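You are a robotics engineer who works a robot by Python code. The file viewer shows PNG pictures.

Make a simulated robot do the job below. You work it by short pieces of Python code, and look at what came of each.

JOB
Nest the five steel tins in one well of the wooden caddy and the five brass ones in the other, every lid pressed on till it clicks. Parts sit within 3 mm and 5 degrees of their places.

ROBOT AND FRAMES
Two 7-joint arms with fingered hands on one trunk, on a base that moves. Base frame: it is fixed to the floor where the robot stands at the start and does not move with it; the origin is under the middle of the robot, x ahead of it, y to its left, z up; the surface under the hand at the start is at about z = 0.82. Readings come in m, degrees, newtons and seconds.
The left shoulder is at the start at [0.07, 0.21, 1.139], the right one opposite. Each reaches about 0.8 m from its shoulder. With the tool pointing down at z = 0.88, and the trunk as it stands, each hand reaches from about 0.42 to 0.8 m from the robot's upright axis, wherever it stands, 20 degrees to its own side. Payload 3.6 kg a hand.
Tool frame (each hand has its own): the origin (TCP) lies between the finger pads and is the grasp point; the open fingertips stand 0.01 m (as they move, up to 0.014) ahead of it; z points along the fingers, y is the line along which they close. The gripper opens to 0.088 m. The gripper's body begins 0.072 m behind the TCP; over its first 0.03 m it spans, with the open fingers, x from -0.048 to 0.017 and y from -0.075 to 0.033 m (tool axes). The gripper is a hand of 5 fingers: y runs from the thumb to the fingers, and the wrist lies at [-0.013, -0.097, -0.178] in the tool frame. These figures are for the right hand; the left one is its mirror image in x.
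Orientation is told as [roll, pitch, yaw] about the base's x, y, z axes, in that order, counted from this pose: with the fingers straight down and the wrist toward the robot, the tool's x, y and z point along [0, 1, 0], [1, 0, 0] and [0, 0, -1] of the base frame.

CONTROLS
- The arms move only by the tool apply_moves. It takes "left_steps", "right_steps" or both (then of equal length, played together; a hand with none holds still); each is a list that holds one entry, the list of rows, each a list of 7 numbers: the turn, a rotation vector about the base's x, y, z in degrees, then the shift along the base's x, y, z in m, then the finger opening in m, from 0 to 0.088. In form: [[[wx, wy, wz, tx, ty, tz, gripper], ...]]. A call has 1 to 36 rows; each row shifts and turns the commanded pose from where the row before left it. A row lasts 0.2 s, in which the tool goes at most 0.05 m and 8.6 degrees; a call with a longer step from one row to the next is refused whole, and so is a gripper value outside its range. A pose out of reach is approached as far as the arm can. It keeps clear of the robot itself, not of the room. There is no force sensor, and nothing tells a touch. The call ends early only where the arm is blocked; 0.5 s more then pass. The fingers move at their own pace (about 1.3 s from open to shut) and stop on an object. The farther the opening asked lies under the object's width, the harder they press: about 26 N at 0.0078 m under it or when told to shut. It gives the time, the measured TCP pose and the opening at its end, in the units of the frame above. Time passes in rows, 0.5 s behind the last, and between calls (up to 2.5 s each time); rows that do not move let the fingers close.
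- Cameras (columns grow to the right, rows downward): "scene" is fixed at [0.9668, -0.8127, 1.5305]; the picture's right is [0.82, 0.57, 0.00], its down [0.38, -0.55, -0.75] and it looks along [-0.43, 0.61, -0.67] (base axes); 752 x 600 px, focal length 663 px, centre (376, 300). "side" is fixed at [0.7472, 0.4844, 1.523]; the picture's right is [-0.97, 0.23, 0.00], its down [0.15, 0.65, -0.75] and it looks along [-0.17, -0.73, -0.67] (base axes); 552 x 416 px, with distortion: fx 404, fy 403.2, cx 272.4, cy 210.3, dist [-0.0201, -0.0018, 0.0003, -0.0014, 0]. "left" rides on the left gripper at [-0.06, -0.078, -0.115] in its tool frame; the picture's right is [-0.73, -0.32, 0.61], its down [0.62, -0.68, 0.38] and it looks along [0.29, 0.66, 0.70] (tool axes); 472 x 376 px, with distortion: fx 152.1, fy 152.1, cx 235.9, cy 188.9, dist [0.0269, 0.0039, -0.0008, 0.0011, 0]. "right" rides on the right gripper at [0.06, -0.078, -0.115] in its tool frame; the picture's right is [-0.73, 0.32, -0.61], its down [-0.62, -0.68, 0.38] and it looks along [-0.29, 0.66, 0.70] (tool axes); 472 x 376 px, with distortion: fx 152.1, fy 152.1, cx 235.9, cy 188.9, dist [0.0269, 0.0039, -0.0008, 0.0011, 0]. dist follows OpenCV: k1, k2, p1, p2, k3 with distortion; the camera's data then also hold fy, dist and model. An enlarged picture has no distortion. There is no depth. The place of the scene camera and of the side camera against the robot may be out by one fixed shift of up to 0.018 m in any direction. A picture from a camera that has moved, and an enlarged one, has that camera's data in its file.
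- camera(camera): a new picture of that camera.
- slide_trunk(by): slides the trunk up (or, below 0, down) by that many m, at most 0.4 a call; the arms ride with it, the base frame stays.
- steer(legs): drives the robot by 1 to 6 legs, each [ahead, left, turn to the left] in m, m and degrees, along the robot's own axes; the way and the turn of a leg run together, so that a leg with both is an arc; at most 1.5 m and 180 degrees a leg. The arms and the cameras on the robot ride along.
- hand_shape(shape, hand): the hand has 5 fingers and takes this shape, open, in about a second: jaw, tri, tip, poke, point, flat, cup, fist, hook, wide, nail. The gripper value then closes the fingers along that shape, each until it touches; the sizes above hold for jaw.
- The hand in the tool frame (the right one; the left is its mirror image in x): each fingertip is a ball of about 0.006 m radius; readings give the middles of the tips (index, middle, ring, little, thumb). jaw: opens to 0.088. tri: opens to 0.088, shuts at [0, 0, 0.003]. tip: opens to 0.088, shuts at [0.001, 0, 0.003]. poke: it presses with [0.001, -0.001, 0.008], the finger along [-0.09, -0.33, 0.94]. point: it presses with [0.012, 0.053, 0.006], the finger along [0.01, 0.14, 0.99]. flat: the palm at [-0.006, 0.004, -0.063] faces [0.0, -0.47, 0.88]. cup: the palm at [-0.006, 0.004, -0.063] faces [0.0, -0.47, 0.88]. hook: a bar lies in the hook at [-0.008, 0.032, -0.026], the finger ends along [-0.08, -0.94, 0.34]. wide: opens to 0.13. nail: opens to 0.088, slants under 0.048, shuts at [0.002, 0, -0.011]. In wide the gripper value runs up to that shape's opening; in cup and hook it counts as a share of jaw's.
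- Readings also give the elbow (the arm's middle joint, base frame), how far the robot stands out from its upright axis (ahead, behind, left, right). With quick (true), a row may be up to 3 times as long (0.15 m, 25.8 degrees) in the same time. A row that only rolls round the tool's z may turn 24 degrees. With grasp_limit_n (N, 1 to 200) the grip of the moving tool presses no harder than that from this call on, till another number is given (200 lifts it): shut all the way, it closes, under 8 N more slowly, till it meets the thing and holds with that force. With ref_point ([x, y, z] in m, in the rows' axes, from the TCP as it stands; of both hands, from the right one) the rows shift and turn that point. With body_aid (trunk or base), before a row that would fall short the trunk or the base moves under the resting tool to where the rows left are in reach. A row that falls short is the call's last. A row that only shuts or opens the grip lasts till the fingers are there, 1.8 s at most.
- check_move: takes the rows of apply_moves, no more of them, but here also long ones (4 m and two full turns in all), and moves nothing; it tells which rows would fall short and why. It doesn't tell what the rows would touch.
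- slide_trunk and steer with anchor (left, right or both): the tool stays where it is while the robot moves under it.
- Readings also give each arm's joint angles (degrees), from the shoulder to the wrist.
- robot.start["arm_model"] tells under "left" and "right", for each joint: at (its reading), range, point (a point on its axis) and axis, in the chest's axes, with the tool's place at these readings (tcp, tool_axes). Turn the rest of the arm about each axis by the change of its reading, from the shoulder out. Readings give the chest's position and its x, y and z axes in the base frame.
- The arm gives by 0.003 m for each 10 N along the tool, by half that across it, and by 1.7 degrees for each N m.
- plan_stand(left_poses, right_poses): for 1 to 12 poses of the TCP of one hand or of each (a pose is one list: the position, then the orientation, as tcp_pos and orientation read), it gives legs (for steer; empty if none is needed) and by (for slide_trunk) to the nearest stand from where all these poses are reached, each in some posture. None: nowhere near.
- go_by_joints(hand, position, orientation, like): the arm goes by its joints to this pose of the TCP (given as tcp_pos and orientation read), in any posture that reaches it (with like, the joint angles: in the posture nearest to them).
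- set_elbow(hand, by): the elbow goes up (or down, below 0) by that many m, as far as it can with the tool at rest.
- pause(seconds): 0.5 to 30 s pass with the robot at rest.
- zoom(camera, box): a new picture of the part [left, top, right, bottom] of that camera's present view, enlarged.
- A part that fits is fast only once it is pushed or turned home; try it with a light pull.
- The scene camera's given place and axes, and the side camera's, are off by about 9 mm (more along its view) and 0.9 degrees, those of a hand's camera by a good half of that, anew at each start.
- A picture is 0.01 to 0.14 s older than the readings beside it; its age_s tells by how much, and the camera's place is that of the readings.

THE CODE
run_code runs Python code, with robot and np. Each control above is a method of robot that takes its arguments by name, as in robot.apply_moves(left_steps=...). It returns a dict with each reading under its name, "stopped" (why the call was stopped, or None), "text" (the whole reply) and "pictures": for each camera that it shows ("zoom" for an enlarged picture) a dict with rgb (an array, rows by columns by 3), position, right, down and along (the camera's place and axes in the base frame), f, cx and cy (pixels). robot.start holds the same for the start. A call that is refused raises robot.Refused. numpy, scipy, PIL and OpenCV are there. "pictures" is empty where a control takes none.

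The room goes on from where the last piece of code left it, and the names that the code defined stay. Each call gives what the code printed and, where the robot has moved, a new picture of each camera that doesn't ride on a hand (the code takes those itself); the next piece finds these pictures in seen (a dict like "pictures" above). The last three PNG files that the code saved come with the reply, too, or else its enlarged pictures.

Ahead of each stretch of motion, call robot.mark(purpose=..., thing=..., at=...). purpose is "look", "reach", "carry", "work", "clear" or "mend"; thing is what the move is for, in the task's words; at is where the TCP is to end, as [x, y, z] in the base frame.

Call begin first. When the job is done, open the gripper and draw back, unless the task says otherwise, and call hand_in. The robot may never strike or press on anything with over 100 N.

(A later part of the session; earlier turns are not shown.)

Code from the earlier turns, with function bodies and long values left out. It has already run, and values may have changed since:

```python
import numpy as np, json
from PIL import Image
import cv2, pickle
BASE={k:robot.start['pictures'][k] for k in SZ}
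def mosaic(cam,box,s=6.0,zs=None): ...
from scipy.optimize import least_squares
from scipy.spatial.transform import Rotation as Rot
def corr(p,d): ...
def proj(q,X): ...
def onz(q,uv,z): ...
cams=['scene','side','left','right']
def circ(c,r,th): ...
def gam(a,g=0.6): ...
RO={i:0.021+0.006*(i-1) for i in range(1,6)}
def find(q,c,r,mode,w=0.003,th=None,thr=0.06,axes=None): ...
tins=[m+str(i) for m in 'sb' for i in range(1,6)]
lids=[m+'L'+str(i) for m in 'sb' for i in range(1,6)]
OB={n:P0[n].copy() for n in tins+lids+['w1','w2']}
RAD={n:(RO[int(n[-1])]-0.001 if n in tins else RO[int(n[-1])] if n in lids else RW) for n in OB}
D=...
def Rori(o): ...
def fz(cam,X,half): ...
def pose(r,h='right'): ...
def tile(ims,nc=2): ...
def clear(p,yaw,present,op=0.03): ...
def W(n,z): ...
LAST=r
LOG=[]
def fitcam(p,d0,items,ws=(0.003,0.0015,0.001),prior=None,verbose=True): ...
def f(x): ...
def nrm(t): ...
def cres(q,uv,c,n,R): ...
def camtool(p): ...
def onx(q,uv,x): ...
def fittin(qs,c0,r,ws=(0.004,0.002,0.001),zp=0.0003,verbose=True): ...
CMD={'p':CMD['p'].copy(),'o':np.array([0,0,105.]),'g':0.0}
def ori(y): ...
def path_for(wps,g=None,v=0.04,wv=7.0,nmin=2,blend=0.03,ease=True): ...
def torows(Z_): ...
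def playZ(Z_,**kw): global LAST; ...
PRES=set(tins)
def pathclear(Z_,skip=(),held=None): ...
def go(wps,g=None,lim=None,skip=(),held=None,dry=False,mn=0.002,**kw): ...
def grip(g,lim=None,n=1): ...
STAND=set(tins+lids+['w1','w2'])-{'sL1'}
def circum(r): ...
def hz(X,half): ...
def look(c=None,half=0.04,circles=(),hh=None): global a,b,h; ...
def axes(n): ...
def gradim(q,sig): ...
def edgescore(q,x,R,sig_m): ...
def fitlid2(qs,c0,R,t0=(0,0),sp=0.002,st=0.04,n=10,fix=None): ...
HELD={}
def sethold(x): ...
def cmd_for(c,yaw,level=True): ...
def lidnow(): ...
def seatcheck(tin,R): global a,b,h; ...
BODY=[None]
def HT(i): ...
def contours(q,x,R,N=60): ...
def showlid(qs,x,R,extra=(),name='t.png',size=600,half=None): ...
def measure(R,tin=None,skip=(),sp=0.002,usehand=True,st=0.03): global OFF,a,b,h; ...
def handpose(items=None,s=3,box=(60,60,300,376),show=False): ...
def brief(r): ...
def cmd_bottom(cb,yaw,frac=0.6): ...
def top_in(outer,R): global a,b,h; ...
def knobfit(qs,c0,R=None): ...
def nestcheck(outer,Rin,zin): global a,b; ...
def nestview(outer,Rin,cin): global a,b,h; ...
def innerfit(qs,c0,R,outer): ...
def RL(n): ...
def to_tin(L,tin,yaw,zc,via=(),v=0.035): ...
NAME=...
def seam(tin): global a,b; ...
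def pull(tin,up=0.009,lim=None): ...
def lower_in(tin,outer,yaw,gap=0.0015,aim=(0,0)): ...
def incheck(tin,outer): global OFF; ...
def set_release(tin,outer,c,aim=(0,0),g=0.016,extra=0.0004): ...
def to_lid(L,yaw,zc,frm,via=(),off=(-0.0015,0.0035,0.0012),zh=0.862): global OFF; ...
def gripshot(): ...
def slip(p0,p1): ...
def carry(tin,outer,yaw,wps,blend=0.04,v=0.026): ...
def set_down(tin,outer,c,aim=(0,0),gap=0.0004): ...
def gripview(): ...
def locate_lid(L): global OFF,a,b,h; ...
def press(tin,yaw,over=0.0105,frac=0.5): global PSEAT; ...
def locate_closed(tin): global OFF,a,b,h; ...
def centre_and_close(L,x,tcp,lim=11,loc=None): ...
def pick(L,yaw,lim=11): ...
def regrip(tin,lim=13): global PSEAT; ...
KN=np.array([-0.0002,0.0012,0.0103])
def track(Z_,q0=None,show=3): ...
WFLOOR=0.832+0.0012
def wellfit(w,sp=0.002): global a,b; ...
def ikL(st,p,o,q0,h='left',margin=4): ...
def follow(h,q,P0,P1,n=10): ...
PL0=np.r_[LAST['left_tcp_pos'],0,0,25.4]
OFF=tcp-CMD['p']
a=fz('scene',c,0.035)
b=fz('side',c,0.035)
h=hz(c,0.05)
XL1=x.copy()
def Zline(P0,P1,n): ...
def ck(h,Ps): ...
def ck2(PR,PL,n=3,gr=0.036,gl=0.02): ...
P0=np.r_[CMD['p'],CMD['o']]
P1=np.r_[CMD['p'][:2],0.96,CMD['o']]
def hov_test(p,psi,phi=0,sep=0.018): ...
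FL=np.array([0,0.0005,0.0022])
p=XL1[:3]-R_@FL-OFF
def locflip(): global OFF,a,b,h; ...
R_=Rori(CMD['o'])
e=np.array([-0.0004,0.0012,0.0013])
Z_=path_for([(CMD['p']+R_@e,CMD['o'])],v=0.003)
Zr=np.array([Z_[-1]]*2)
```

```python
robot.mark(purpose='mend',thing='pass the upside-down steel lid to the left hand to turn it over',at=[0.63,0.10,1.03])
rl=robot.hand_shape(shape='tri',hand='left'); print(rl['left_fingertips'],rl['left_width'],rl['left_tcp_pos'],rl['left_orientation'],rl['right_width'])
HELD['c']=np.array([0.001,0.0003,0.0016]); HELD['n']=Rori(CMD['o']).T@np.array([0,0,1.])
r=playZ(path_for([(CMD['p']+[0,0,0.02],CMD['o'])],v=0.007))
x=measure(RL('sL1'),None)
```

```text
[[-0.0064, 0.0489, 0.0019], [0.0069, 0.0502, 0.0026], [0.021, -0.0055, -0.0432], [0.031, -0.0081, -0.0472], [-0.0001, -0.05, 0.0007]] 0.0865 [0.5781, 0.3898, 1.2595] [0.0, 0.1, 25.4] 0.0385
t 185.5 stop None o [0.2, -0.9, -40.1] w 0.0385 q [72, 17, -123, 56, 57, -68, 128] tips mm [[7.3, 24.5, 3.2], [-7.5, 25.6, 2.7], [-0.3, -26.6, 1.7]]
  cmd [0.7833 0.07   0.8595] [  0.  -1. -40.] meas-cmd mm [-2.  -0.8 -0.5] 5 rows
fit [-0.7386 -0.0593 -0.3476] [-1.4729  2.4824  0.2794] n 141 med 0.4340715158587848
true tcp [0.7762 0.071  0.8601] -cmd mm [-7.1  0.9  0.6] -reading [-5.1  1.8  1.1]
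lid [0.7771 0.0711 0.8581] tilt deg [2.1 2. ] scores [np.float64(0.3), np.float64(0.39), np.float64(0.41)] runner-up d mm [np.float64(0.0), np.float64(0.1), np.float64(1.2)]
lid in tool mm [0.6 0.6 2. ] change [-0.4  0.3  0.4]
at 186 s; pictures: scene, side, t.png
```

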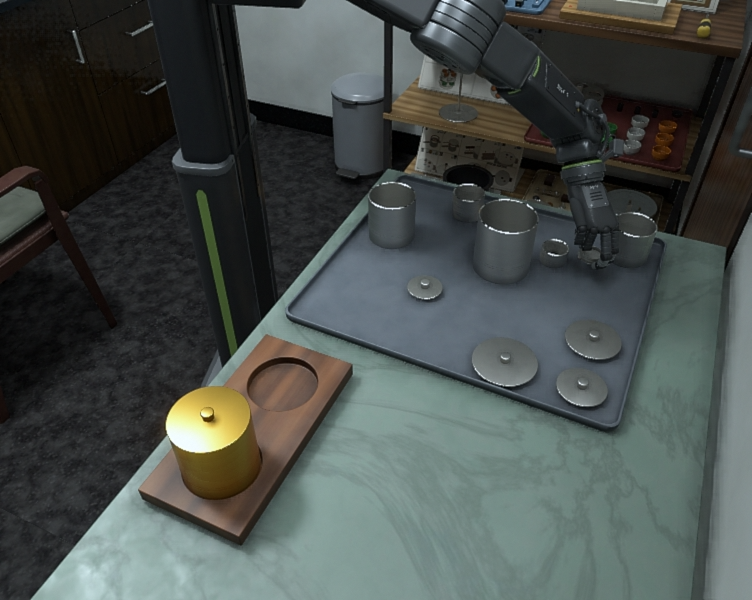

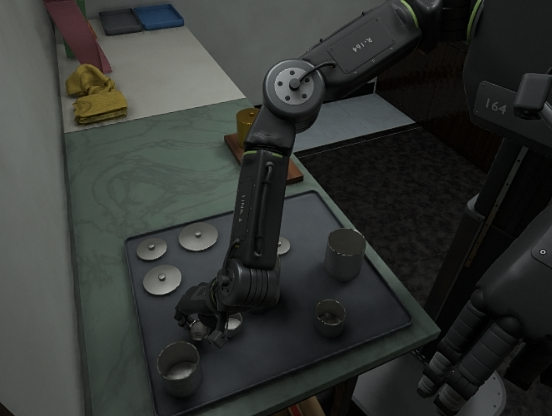

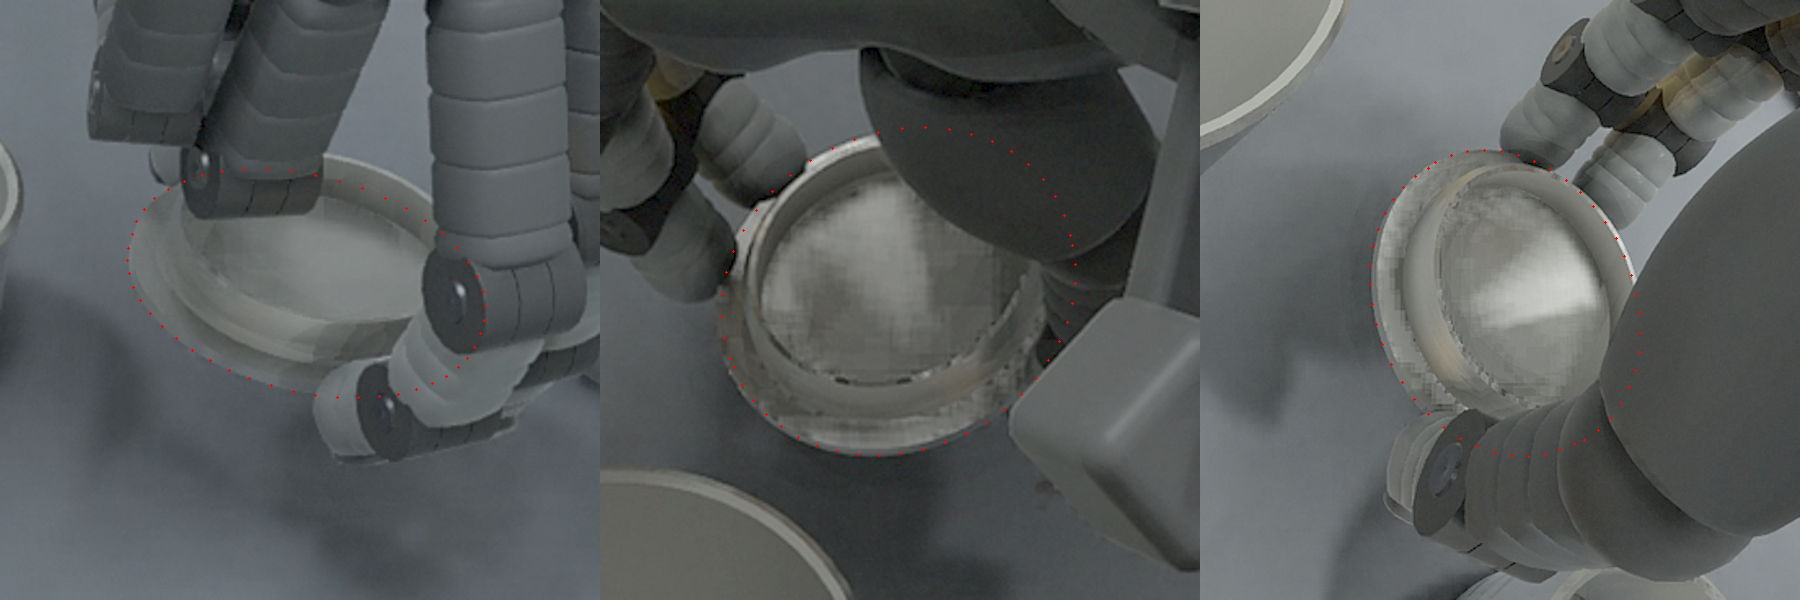

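```python
CML=dict(p=np.array([0.577,0.3895,1.26]),o=np.array([0,0.1,25.4]),g=0.088)
def pathL(wps,g=None,**kw):
    keep=dict(CMD); CMD.update(CML)
    try: return path_for(wps,g,**kw)
    finally: CMD.update(keep)
def resamp(Z,n,lead=0,tail=0):
    m=n-lead-tail; u=np.linspace(0,len(Z)-1,m+1); Y=np.stack([np.interp(u,np.arange(len(Z)),Z[:,k]) for k in range(7)],1)
    return np.vstack([Y[:1]]*lead+[Y]+[Y[-1:]]*tail)
def briefL(r): print('  L t',r['time'],'stop',r['stopped'],'o',r['left_orientation'],'w',r['left_width'],'q',[round(v) for v in r['left_joint angles']],'tips',(np.array(r['left_fingertips'])[[0,1,4]]*1000).round(1).tolist(),'meas-cmd',np.round((np.array(r['left_tcp_pos'])-CML['p'])*1000,1))
def play2(ZR=None,ZL=None,dry=False,**kw):
    global LAST
    st={}
    if ZR is not None: st['right_steps']=[torows(ZR)]
    if ZL is not None: st['left_steps']=[torows(ZL)]
    t=' | '.join(l for l in robot.check_move(**st)['text'].split('\n') if 'fingertips at' not in l)
    if dry or 'every row' not in t or 'short' in t:
        print('NOT MOVED',t); 
        if dry: return
        raise RuntimeError('unsafe')
    r=robot.apply_moves(**st,**kw); LAST=r
    if ZR is not None: CMD.update(p=ZR[-1,:3].copy(),o=ZR[-1,3:6].copy(),g=float(ZR[-1,6]))
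    if ZL is not None: CML.update(p=ZL[-1,:3].copy(),o=ZL[-1,3:6].copy(),g=float(ZL[-1,6]))
    brief(r); print('  R meas-cmd',np.round((np.array(r['right_tcp_pos'])-CMD['p'])*1000,1)); briefL(r)
    if r['stopped']: print(r['text'])
    LOG.append((dict(CMD),r)); return r
HP=np.array([0.635,0.10,1.03]); oR=np.array([90,0,25.]); oL=np.array([-90,0,25.]); zR=Rori(oR)[:,2]
ZR=path_for([(np.r_[CMD['p'][:2],0.965],CMD['o']),(np.array([0.70,0.07,1.02]),[40,0,-5]),(HP,oR)],v=0.028,wv=5.5,blend=0.04)
ZL=pathL([(HP+zR*0.17+[0,0,0.04],[-70,0,25]),(HP+zR*0.055,oL)],g=[0.03,0.024],v=0.035,wv=6,blend=0.05)
n=max(len(ZR)-1,len(ZL)+5); print(len(ZR),len(ZL),n,pathclear(ZR,held=(0.022,0.016)))
ZR=resamp(ZR,n); ZL=resamp(ZL,n,lead=4)
play2(ZR,ZL,dry=True); print(np.round(ZR[::3],3)); print(np.round(ZL[::3],3))
```

```text
27 19 26 ((np.float64(0.0193), 's1', array([0.7833, 0.07  , 0.8595])), (np.float64(0.0127), 's1', array([0.7833, 0.07  , 0.8663])))
NOT MOVED every row is in reach
[[  0.783   0.07    0.86    0.     -1.    -40.      0.   ]
 [  0.783   0.07    0.913   0.     -1.    -40.      0.   ]
 [  0.766   0.07    0.973   8.274  -0.793 -32.76    0.   ]
 [  0.741   0.07    0.993  20.152  -0.496 -22.367   0.   ]
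 [  0.717   0.071   1.008  32.216  -0.224 -12.139   0.   ]
 [  0.696   0.075   1.018  45.002  -0.071  -2.778   0.   ]
 [  0.676   0.081   1.023  58.289  -0.008   5.888   0.   ]
 [  0.659   0.089   1.026  71.858   0.     14.115   0.   ]
 [  0.641   0.097   1.029  85.464   0.     22.279   0.   ]]
[[  0.577   0.39    1.26    0.      0.1    25.4     0.088]
 [  0.577   0.39    1.26    0.      0.1    25.4     0.088]
 [  0.576   0.382   1.249  -4.114   0.094  25.376   0.085]
 [  0.574   0.356   1.213 -17.486   0.075  25.3     0.074]
 [  0.571   0.329   1.175 -31.371   0.055  25.221   0.062]
 [  0.568   0.302   1.137 -45.257   0.035  25.141   0.051]
 [  0.566   0.274   1.1   -59.143   0.016  25.064   0.039]
 [  0.574   0.234   1.065 -73.028   0.002  25.007   0.03 ]
 [  0.602   0.17    1.038 -86.058   0.     25.      0.025]]
at 186 s; pictures: scene, side
```

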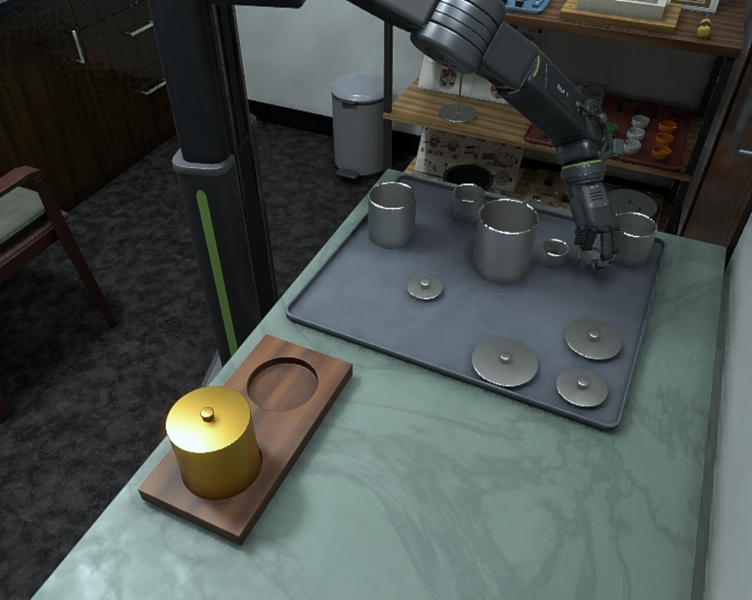

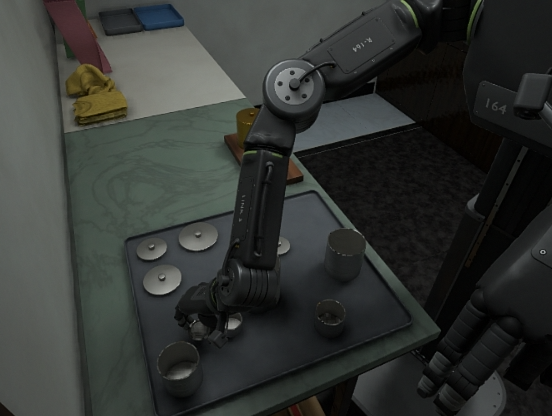

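```python
r=play2(ZR,ZL)
c=HP+zR*0.02
a=fz('scene',c,0.06); b=fz('side',c,0.06)
lc=robot.camera(camera='left')['pictures']['left']; rc=robot.camera(camera='right')['pictures']['right']
Image.fromarray(tile([gam(a['rgb']),gam(b['rgb']),gam(lc['rgb']),gam(rc['rgb'])],2)).save('t.png')
```

```text
t 192.2 stop None o [90.1, 0.0, 25.2] w 0.0002 q [6, 47, -32, 94, -22, 30, 152] tips mm [[6.9, 0.6, 3.0], [-7.1, 1.8, 2.6], [-0.3, -3.9, 2.1]]
  R meas-cmd [-3.1 -0.1  0.4]
  L t 192.2 stop None o [-89.9, 0.1, 25.0] w 0.0252 q [21, 22, -56, 93, 1, 3, 119] tips [[-6.6, 18.0, 3.2], [7.3, 17.9, 2.8], [-0.3, -19.4, 2.3]] meas-cmd [ 0.3 -1.   1.8]
at 192 s; pictures: scene, side, t.png
```

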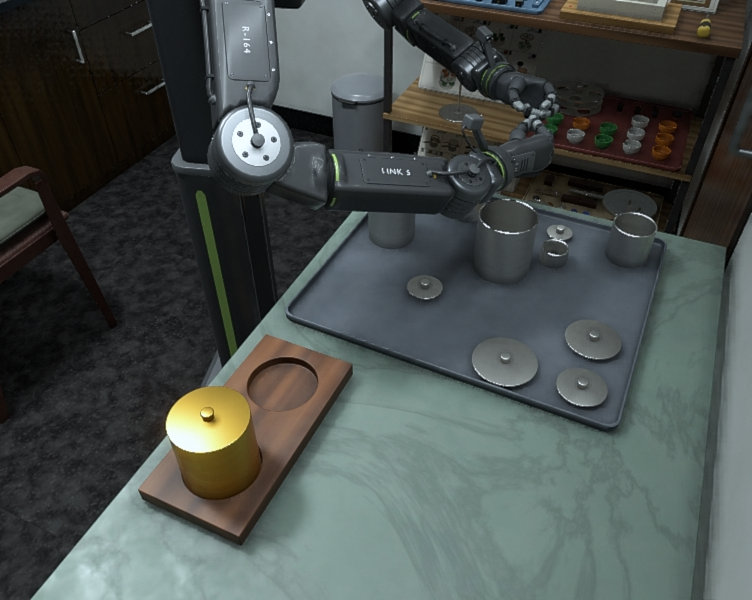

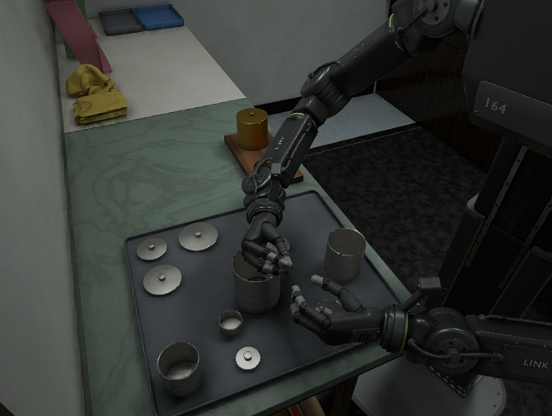

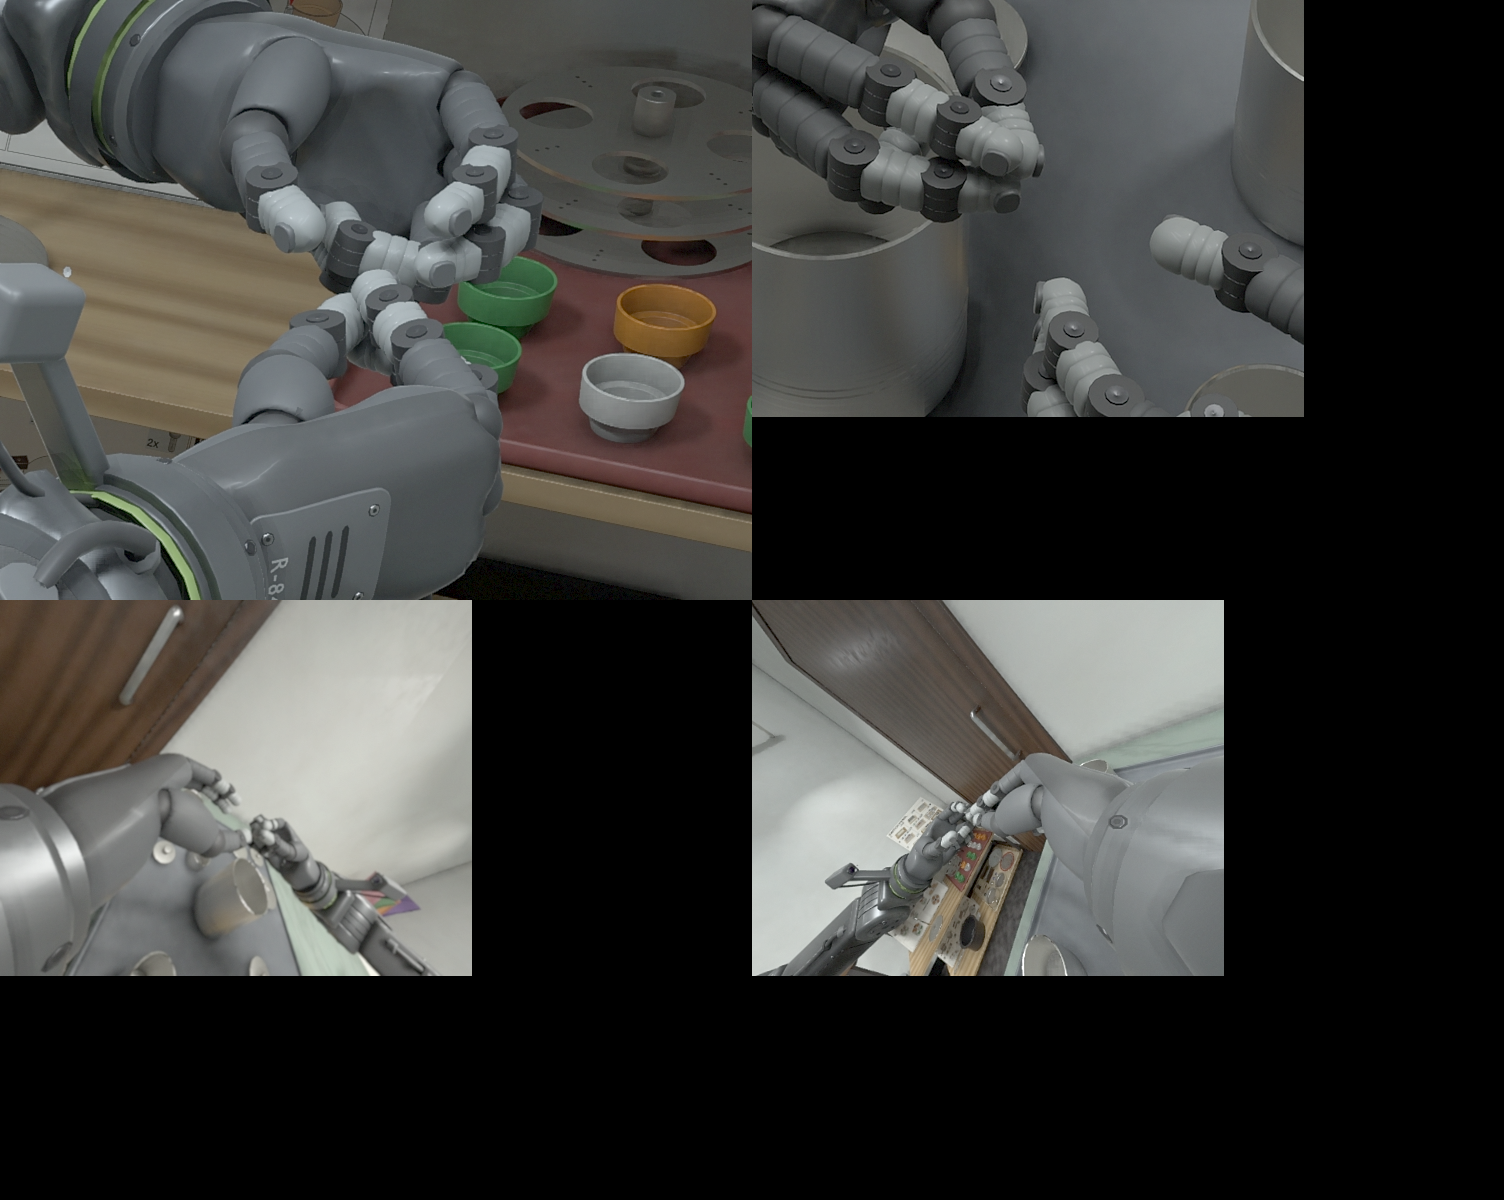

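```python
qs0=[corr(BASE[c_],D[cams.index(c_)]) for c_ in ('scene','side')]
X0=onz(qs0[0],np.array([559.5,233.5]),0.8351); X1=onz(qs0[1],np.array([248,358.5]),0.8351); print(X0,X1)
c=(X0+X1)/2; R=RL('sL1'); BODY[0]=None
a=fz('scene',c,0.035); b=fz('side',c,0.035)
x=fitlid2([a,b],c,R,sp=0.003,st=0.01,n=6); showlid([a,b],x,R,half=0.036,size=450); OB['sL1']=np.r_[x[:2],0.8351]
for n in ('s1','s2','s3','s4','s5'):
    a=fz('scene',OB[n],RAD[n]*1.5); b=fz('side',OB[n],RAD[n]*1.5); t=fittin([a,b],OB[n],RAD[n],zp=1e-5); print(n,np.round((t-OB[n])*1000,1))
a=fz('scene',OB['w2']+[0,0,0.05],0.11)
c=np.r_[OB['w2'][:2],WFLOOR+HT(5)]; BODY[0]=HT(5)-0.0125; b=fz('side',c-[0,0,0.05],0.11)
x=fitlid2([a,b],c,0.0455,sp=0.002,st=0.002,n=5); print('top - well',np.round((x[:3]-c)*1000,1)); showlid([a,b],x,0.0455,[(OB['w2'],RAD['w2'])],half=0.062,size=560,name='t2.png'); BODY[0]=None
```

```text
[0.7036 0.1296 0.8351] [0.7019 0.1342 0.8351]
lid [0.7022 0.1341 0.8351] tilt deg [0.3 0.1] scores [np.float64(0.81), np.float64(0.99)] runner-up d mm [np.float64(0.0), np.float64(0.1), np.float64(0.0)]
tin [0.7207 0.0626 0.855 ] inl 87 / 129
s1 [ 0. -0.  0.]
tin [0.5395 0.101  0.8734] inl 33 / 70
s2 [ 1.1  0.3 -0. ]
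tin [0.8164 0.1418 0.8919] inl 119 / 161
s3 [0.3 0.7 0. ]
tin [ 0.4613 -0.0286  0.9103] inl 62 / 65
s4 [ 0.3  0.6 -0. ]
tin [ 0.6563 -0.0001  0.9287] inl 80 / 120
s5 [ 0.5  0.8 -0. ]
lid [ 0.5547 -0.5405  0.9357] tilt deg [0.  0.2] scores [np.float64(1.33), np.float64(1.26)] runner-up d mm [np.float64(0.0), np.float64(0.1), np.float64(0.5)]
top - well [-0.4 -0.6  0.4]
at 192 s; pictures: t.png, t2.png
```

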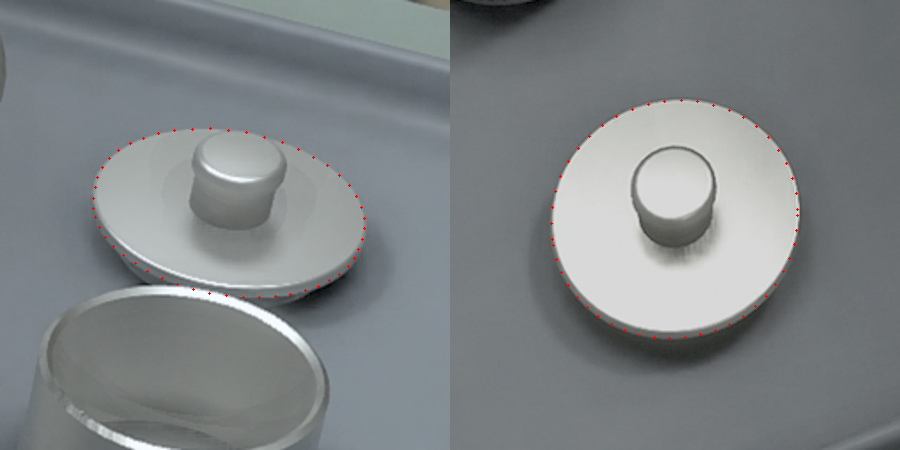

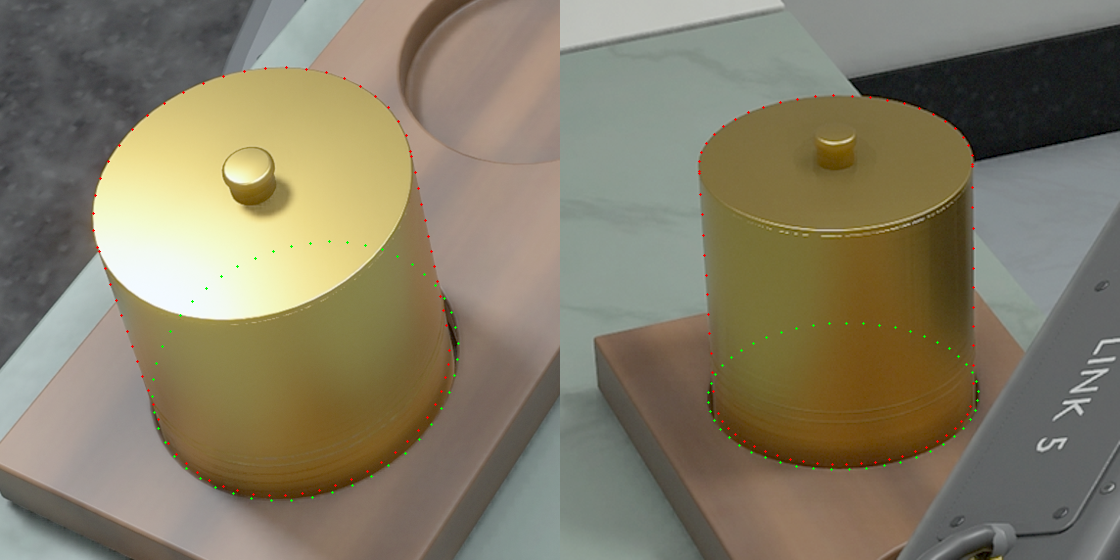

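```python
OFF=np.array([-0.004,0.002,0.001])
for n,z,sk in (('sL1',0.8454,[]),('s1',0.8678,['s1']),('s2',0.8714,['s2'])):
    print(n,[(y,round(clear(W(n,z),y,PRES-set(sk)-({'s1'} if n=='s2' else set()),0.022)[0]*1000)) for y in range(-30,130,15)])
def ckr(Ps,n=4):
    Z=np.vstack([Ps[0]]+[Zline(a_,b_,n)[1:] for a_,b_ in zip(Ps[:-1],Ps[1:])]); Z=np.c_[Z,np.full(len(Z),0.02)]
    return ' | '.join(l for l in robot.check_move(right_steps=[torows(Z)])['text'].split('\n') if 'fingertips at' not in l)
def ck2b(Ps,n=4):
    Z=np.vstack([Ps[0]]+[Zline(a_,b_,n)[1:] for a_,b_ in zip(Ps[:-1],Ps[1:])]); Z=np.c_[Z,np.full(len(Z),0.02)]
    L0=np.r_[CML['p'],CML['o'],0.024]; L1=np.r_[0.48,0.42,1.15,-45,0,25,0.024]
    ZL=np.vstack([np.linspace(L0,L1,4)]+[L1[None]]*(len(Z)-4))
    return ' | '.join(l for l in robot.check_move(right_steps=[torows(Z)],left_steps=[torows(ZL)])['text'].split('\n') if 'fingertips at' not in l)
P0=np.r_[CMD['p'],CMD['o']]
for y1 in (30,50,70,90,105):
    Ps=[P0,np.r_[W('sL1',0.96),ori(y1)],np.r_[W('sL1',0.844),ori(y1)],np.r_[W('s1',0.9),ori(100)],np.r_[W('s1',0.856),ori(100)],np.r_[W('s2',0.93),ori(105)],np.r_[W('s2',0.87),ori(105)]]
    print(y1,ck2b(Ps)[:300])
```

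```text
sL1 [(-30, 17), (-15, 19), (0, 20), (15, 23), (30, 25), (45, 23), (60, 21), (75, 21), (90, 17), (105, 15), (120, 16)]
s1 [(-30, 7), (-15, 9), (0, 13), (15, 4), (30, -3), (45, -6), (60, -5), (75, 0), (90, 8), (105, 17), (120, 27)]
s2 [(-30, 57), (-15, 59), (0, 63), (15, 59), (30, 59), (45, 62), (60, 64), (75, 63), (90, 59), (105, 53), (120, 50)]
30 every row is in reach
50 every row is in reach
70 every row is in reach
90 every row is in reach
105 every row is in reach
at 192 s; pictures: scene, side
```

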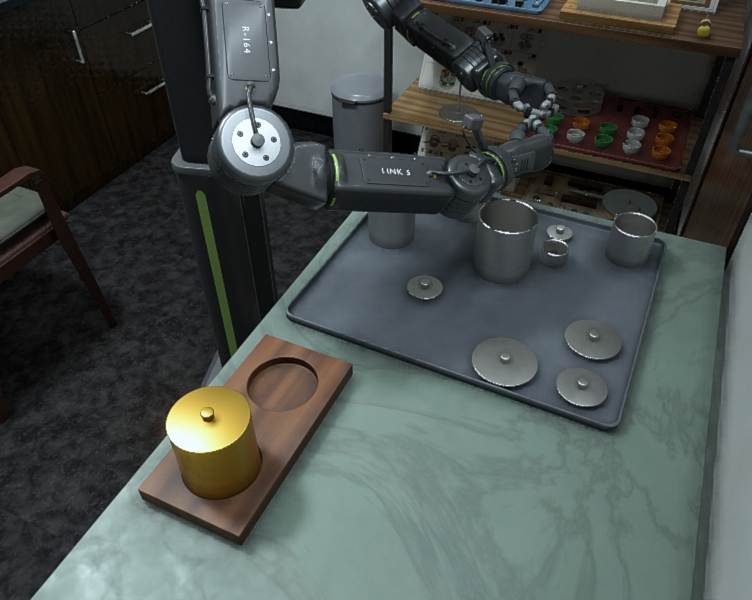

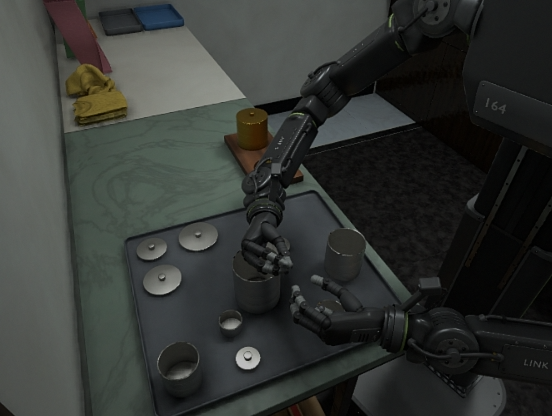

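```python
STAND.add('sL1'); RAD['sL1']=RAD.get('sL1',0.0215); yaw=92
OFF=np.array([-0.003,0.003,0.0012]); p=W('sL1',0.864)-OFF-Rori(ori(yaw))@(KN*[1,1,0])
robot.mark(purpose='reach',thing='knob of the '+NAME['sL1'],at=[float(v) for v in W('sL1',0.844)])
ZR=path_for([(np.r_[p[:2],0.955],yaw),(p,yaw)],g=[0.024,0.024],v=0.035,wv=7.5,blend=0.03)
ZL=pathL([(np.array([0.50,0.33,1.07]),[-75,0,25])],v=0.035)
n=len(ZR)-1; ZL=resamp(ZL,n,tail=n-len(ZL)+1); print(n,pathclear(ZR))
assert pathclear(ZR)[0][0]>0.008
r=play2(ZR,ZL)
tcp,Rt,qh=handpose(show=True); OFF=tcp-CMD['p']
```

```text
19 ((np.float64(0.0228), 's1', array([0.705 , 0.1299, 0.8627])), (1, None, None))
t 197.4 stop None o [0.2, -3.5, 91.6] w 0.0236 q [48, 34, -72, 64, -81, 41, 121] tips mm [[7.9, 18.0, 3.9], [-7.2, 17.8, 2.8], [0.0, -18.2, 1.7]]
  R meas-cmd [-3.5  1.   0.8]
  L t 197.4 stop None o [-75.0, 0.1, 24.9] w 0.0252 q [28, 66, -62, 115, 12, 6, 124] tips [[-6.6, 18.0, 3.2], [7.3, 17.9, 2.8], [-0.3, -19.4, 2.3]] meas-cmd [-1.  -3.   0.6]
fit [-0.0024  0.004   0.0046] [ 0.1974 -1.1952  1.2903] n 116 med 0.5607254416644303
true tcp [0.7017 0.1346 0.8637] -cmd mm [-3.3  4.7  1. ] -reading [0.2 3.7 0.2]
at 197 s; pictures: scene, side, hp.png
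```

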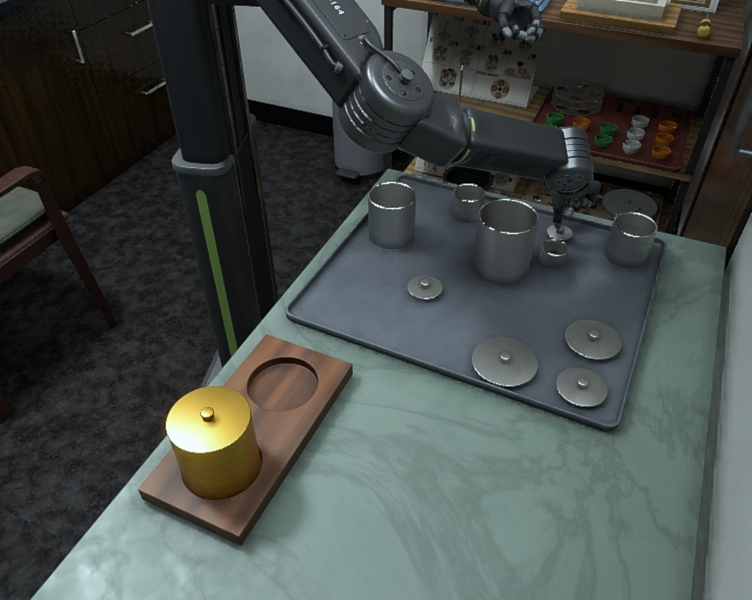

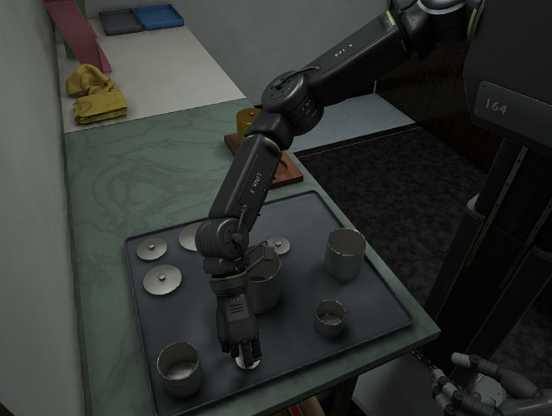

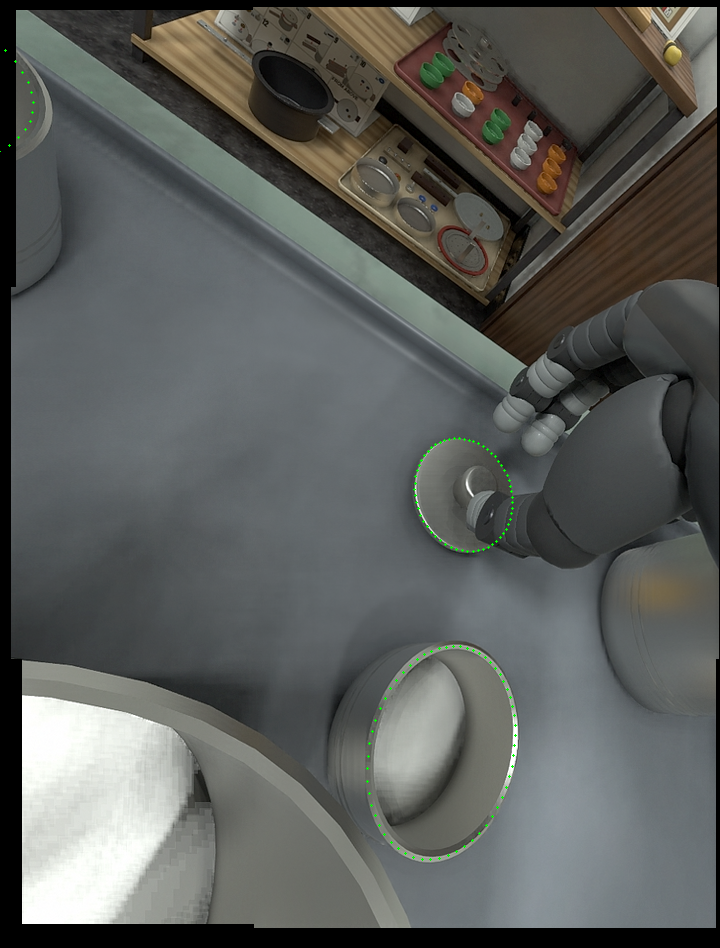

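```python
print(RAD,RO)
_find0=find
def find(q,c,r,mode,w=0.003,th=None,thr=0.06,axes=None):
    th=np.linspace(0,2*np.pi,90,endpoint=False) if th is None else th
    if axes is None:
        X=circ(np.asarray(c),r,th); ok=((X-q['C'])@q['R'][2])>0.02
        th=th[ok]
        if len(th)==0: return np.zeros((0,2)),np.zeros((0,3)),th
    return _find0(q,c,r,mode,w,th,thr,axes)
def handpose(items=None,s=3,box=(30,50,310,376),show=False,pr=0.006):
    MH=mosaic('right',list(box),s); p,R=pose(LAST)
    q0=camtool(MH); Rc=q0['R']@R.T; C=CMD['p']+OFF+R@q0['C']
    p0=dict(MH,position=C,right=Rc[0],down=Rc[1],along=Rc[2])
    its=[]
    for n in (items or STAND):
        if (OB[n]-C)@Rc[2]>-0.02 and np.linalg.norm(OB[n]-C)<0.45: its.append((OB[n],RAD[n],'ridge' if n in tins else 'edge',n in lids))
    d=fitcam(p0,np.zeros(6),its,ws=(0.005,0.003,0.0015,0.001,0.0007),prior=np.r_[[pr]*3,[0.003]*3]); q=corr(p0,d)
    Rt=q['R'].T@q0['R']; tcp=q['C']-Rt@q0['C']
    print('true tcp',tcp,'-cmd mm',np.round((tcp-CMD['p'])*1000,1),'-reading',np.round((tcp-p)*1000,1),'rot vs cmd',np.round(Rot.from_matrix(Rt@Rori(CMD['o']).T).as_rotvec(degrees=True),2))
    if show:
        im=gam(q['rgb'],0.8).copy()
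        for c,r,_,_ in its:
            X=circ(c,r,np.linspace(0,2*np.pi,90)); X=X[(X-q['C'])@q['R'][2]>0.01]
            for u in proj(q,X):
                if abs(u).max()<5000: cv2.circle(im,(int(u[0]),int(u[1])),1,(0,255,0),-1)
        Image.fromarray(im).save('hp.png')
    return tcp,Rt,q
for n in ('s2','s3','s4','s5'):
    a=fz('scene',OB[n],RAD[n]*1.5); b=fz('side',OB[n],RAD[n]*1.5); t=fittin([a,b],OB[n],RAD[n],zp=1e-5); print(n,np.round((t-OB[n])*1000,1))
tcp,Rt,qh=handpose(show=True)
```

```text
{'s1': np.float64(0.020818821006212147), 's2': np.float64(0.02678329667475318), 's3': np.float64(0.03279202555597179), 's4': np.float64(0.0387701984282976), 's5': np.float64(0.044713015381028794), 'b1': np.float64(0.020812432049438164), 'b2': np.float64(0.026840405109430695), 'b3': np.float64(0.03286070137049906), 'b4': np.float64(0.038836567445586584), 'b5': np.float64(0.04471617989868821), 'sL1': np.float64(0.021514086784538602), 'sL2': np.float64(0.027531692226694826), 'sL3': np.float64(0.033482326378989534), 'sL4': np.float64(0.03952001656491849), 'sL5': np.float64(0.045466252272218455), 'bL1': np.float64(0.0215232247025515), 'bL2': np.float64(0.027564785280513072), 'bL3': np.float64(0.03345296785551769), 'bL4': np.float64(0.03951366034313336), 'bL5': np.float64(0.04546243630315139), 'w1': np.float64(0.04726014567851265), 'w2': np.float64(0.047277453696476894)} {1: 0.021, 2: 0.027000000000000003, 3: 0.033, 4: 0.03900000000000001, 5: 0.045}
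tin [0.539  0.1016 0.8734] inl 122 / 171
s2 [0.6 0.9 0. ]
tin [0.8165 0.1418 0.8919] inl 111 / 158
s3 [0.4 0.7 0. ]
tin [ 0.4613 -0.0285  0.9103] inl 118 / 154
s4 [0.3 0.8 0. ]
tin [ 0.6561 -0.0001  0.9287] inl 84 / 124
s5 [ 0.3  0.8 -0. ]
fit [-0.1418  0.0171  0.0257] [-0.0705  0.4949  0.2662] n 126 med 0.6932159302372125
true tcp [0.7018 0.1347 0.8634] -cmd mm [-3.2  4.9  0.6] -reading [ 0.3  3.8 -0.1] rot vs cmd [ 0.18  0.24 -0.28]
at 197 s; pictures: hp.png
```

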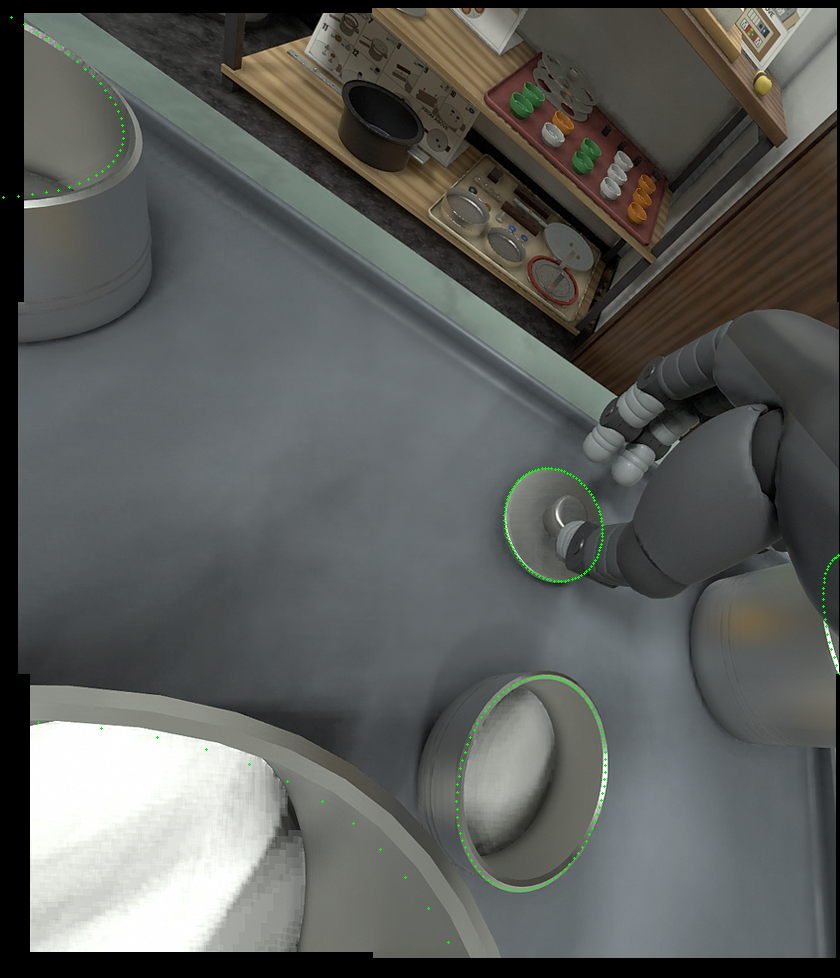

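```python
for n in ('s2','s3','s4','s5'):
    a=fz('scene',OB[n],RAD[n]*1.5); b=fz('side',OB[n],RAD[n]*1.5); OB[n]=fittin([a,b],OB[n],RAD[n],zp=1e-5,verbose=False)
BODY[0]=None
for n in ('sL2','sL3','sL4','sL5'):
    a=fz('scene',OB[n],RAD[n]*1.4); b=fz('side',OB[n],RAD[n]*1.4); x=fitlid2([a,b],OB[n],RL(n),sp=0.002,st=0.003,n=3); print(n,np.round((x[:3]-OB[n])*1000,1)); OB[n][:2]=x[:2]
MH=mosaic('right',[30,50,310,376],3); p,R=pose(LAST)
q0=camtool(MH); Rc=q0['R']@R.T; C=CMD['p']+OFF+R@q0['C']; p0=dict(MH,position=C,right=Rc[0],down=Rc[1],along=Rc[2])
# hand-picked rim points in this picture
pts={'s5':[(100,700),(200,716),(300,757),(400,833),(460,910)],'s2':[(60,48),(120,100),(134,135),(120,178),(70,201)],'s1':[(545,674),(604,770),(520,889),(453,800),(480,708)],'sL1':[(548,468),(504,520),(555,582),(603,535)]}
def f(d):
    q=corr(p0,d); o=[]
    for n,uv in pts.items():
        uv=np.array(uv,float); X=onz(q,uv,OB[n][2]); e=np.linalg.norm(X[:,:2]-OB[n][:2],axis=1)-RAD[n]; o.append(e/0.0004)
    return np.concatenate(o+[d/np.r_[[0.02]*3,[0.005]*3]])
s=least_squares(f,np.zeros(6),x_scale=0.001); d=s.x; print(np.degrees(d[:3]),d[3:]*1000,np.round(s.fun,1))
q=corr(p0,d); Rt=q['R'].T@q0['R']; tcp=q['C']-Rt@q0['C']; print(tcp,(tcp-CMD['p'])*1000,(tcp-p)*1000)
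```

```text
lid [ 0.5832 -0.1193  0.8352] tilt deg [-0.  -0.1] scores [np.float64(0.81), np.float64(0.54)] runner-up d mm [np.float64(0.0), np.float64(2.8)]
sL2 [0.4 0.7 0.1]
lid [ 0.8628 -0.1763  0.8351] tilt deg [ 0. -0.] scores [np.float64(0.75), np.float64(0.77)] runner-up d mm [np.float64(0.0), np.float64(2.6)]
sL3 [ 0.2  0.5 -0. ]
lid [ 0.843  -0.0816  0.8351] tilt deg [ 0.1 -0. ] scores [np.float64(0.74), np.float64(0.92)] runner-up d mm [np.float64(0.0), np.float64(2.8)]
sL4 [ 0.2  0.5 -0. ]
lid [ 0.7564 -0.1917  0.835 ] tilt deg [0.1 0.1] scores [np.float64(0.71), np.float64(0.47)] runner-up d mm [np.float64(0.0), np.float64(1.9)]
sL5 [ 0.2  0.8 -0.1]
[-0.4512  0.4063 -0.0821] [ 1.598   1.1507 -1.1202] [-0.7 -0.2 -0.3  0.4  1.8  0.5  0.1 -1.1  0.4  1.2  0.4  0.7  1.3  1.2  2.4  1.1  0.5  0.9  1.1 -0.4  0.4 -0.1  0.3  0.2 -0.2]
[0.7018 0.1341 0.8646] [-3.2639  4.2566  1.9207] [0.255  3.213  1.1496]
at 197 s; pictures: 886_zoom.png, 887_zoom.png, 888_zoom.png
```

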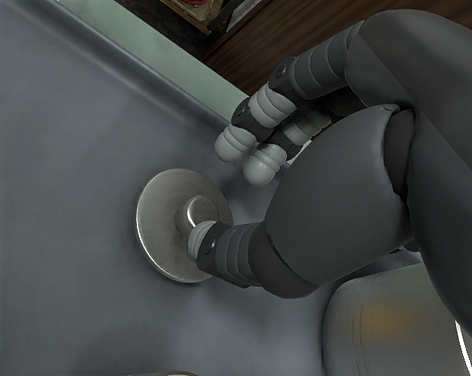

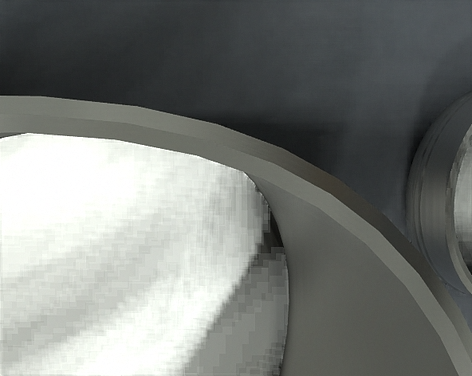

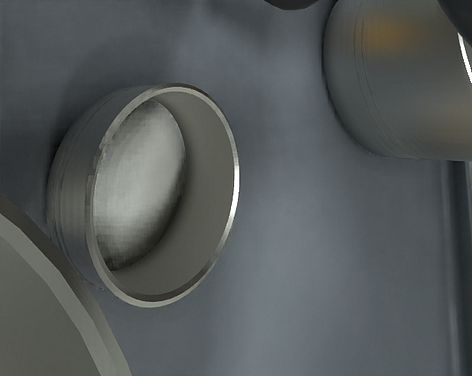

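```python
OFF=tcp-CMD['p']; tcp,Rt,qh=handpose(show=True,pr=0.004); OFF=0.5*(OFF+tcp-CMD['p'])
L='sL1'; o=ori(92); p=np.r_[OB[L][:2],0.8351]-Rori(o)@KN-OFF
go([(np.r_[p[:2],CMD['p'][2]-0.004],o),(p,o)],g=[0.022,0.017],v=0.010,blend=0.003)
tcp,Rt,qh=handpose(show=True,pr=0.004); OFF=tcp-CMD['p']; print('lid in tool',np.round((OB[L]-tcp)@Rt*1000,1)); gripview()
```

```text
fit [-0.1035  0.3418  0.1278] [ 0.1029 -0.1551  0.2755] n 139 med 0.7846120240380631
true tcp [0.701  0.1343 0.8642] -cmd mm [-4.   4.5  1.4] -reading [-0.5  3.4  0.7] rot vs cmd [-0.09  0.36 -0.1 ]
clear (np.float64(0.0147), 's5', array([0.7057, 0.1279, 0.8436])) 
t 198.8 stop None o [0.2, -3.5, 91.6] w 0.0174 q [46, 32, -71, 59, -80, 41, 116] tips mm [[7.0, 13.5, 2.7], [-6.5, 12.1, 3.3], [0.1, -9.9, 1.2]]
  cmd [0.7057 0.1279 0.8436] [ 0.  -3.4 92. ] meas-cmd mm [-1.1  1.4  2.2] 4 rows
fit [-0.3038  0.2125  0.042 ] [ 1.7715  1.6437 -1.6257] n 118 med 0.5967809732188756
true tcp [0.703  0.131  0.8467] -cmd mm [-2.6  3.2  3.1] -reading [-1.6  1.7  0.9] rot vs cmd [ 0.16  0.4  -0.08]
lid in tool [ 0.7  2.3 11.8]
at 199 s; pictures: scene, side, hp.png, t2.png
```

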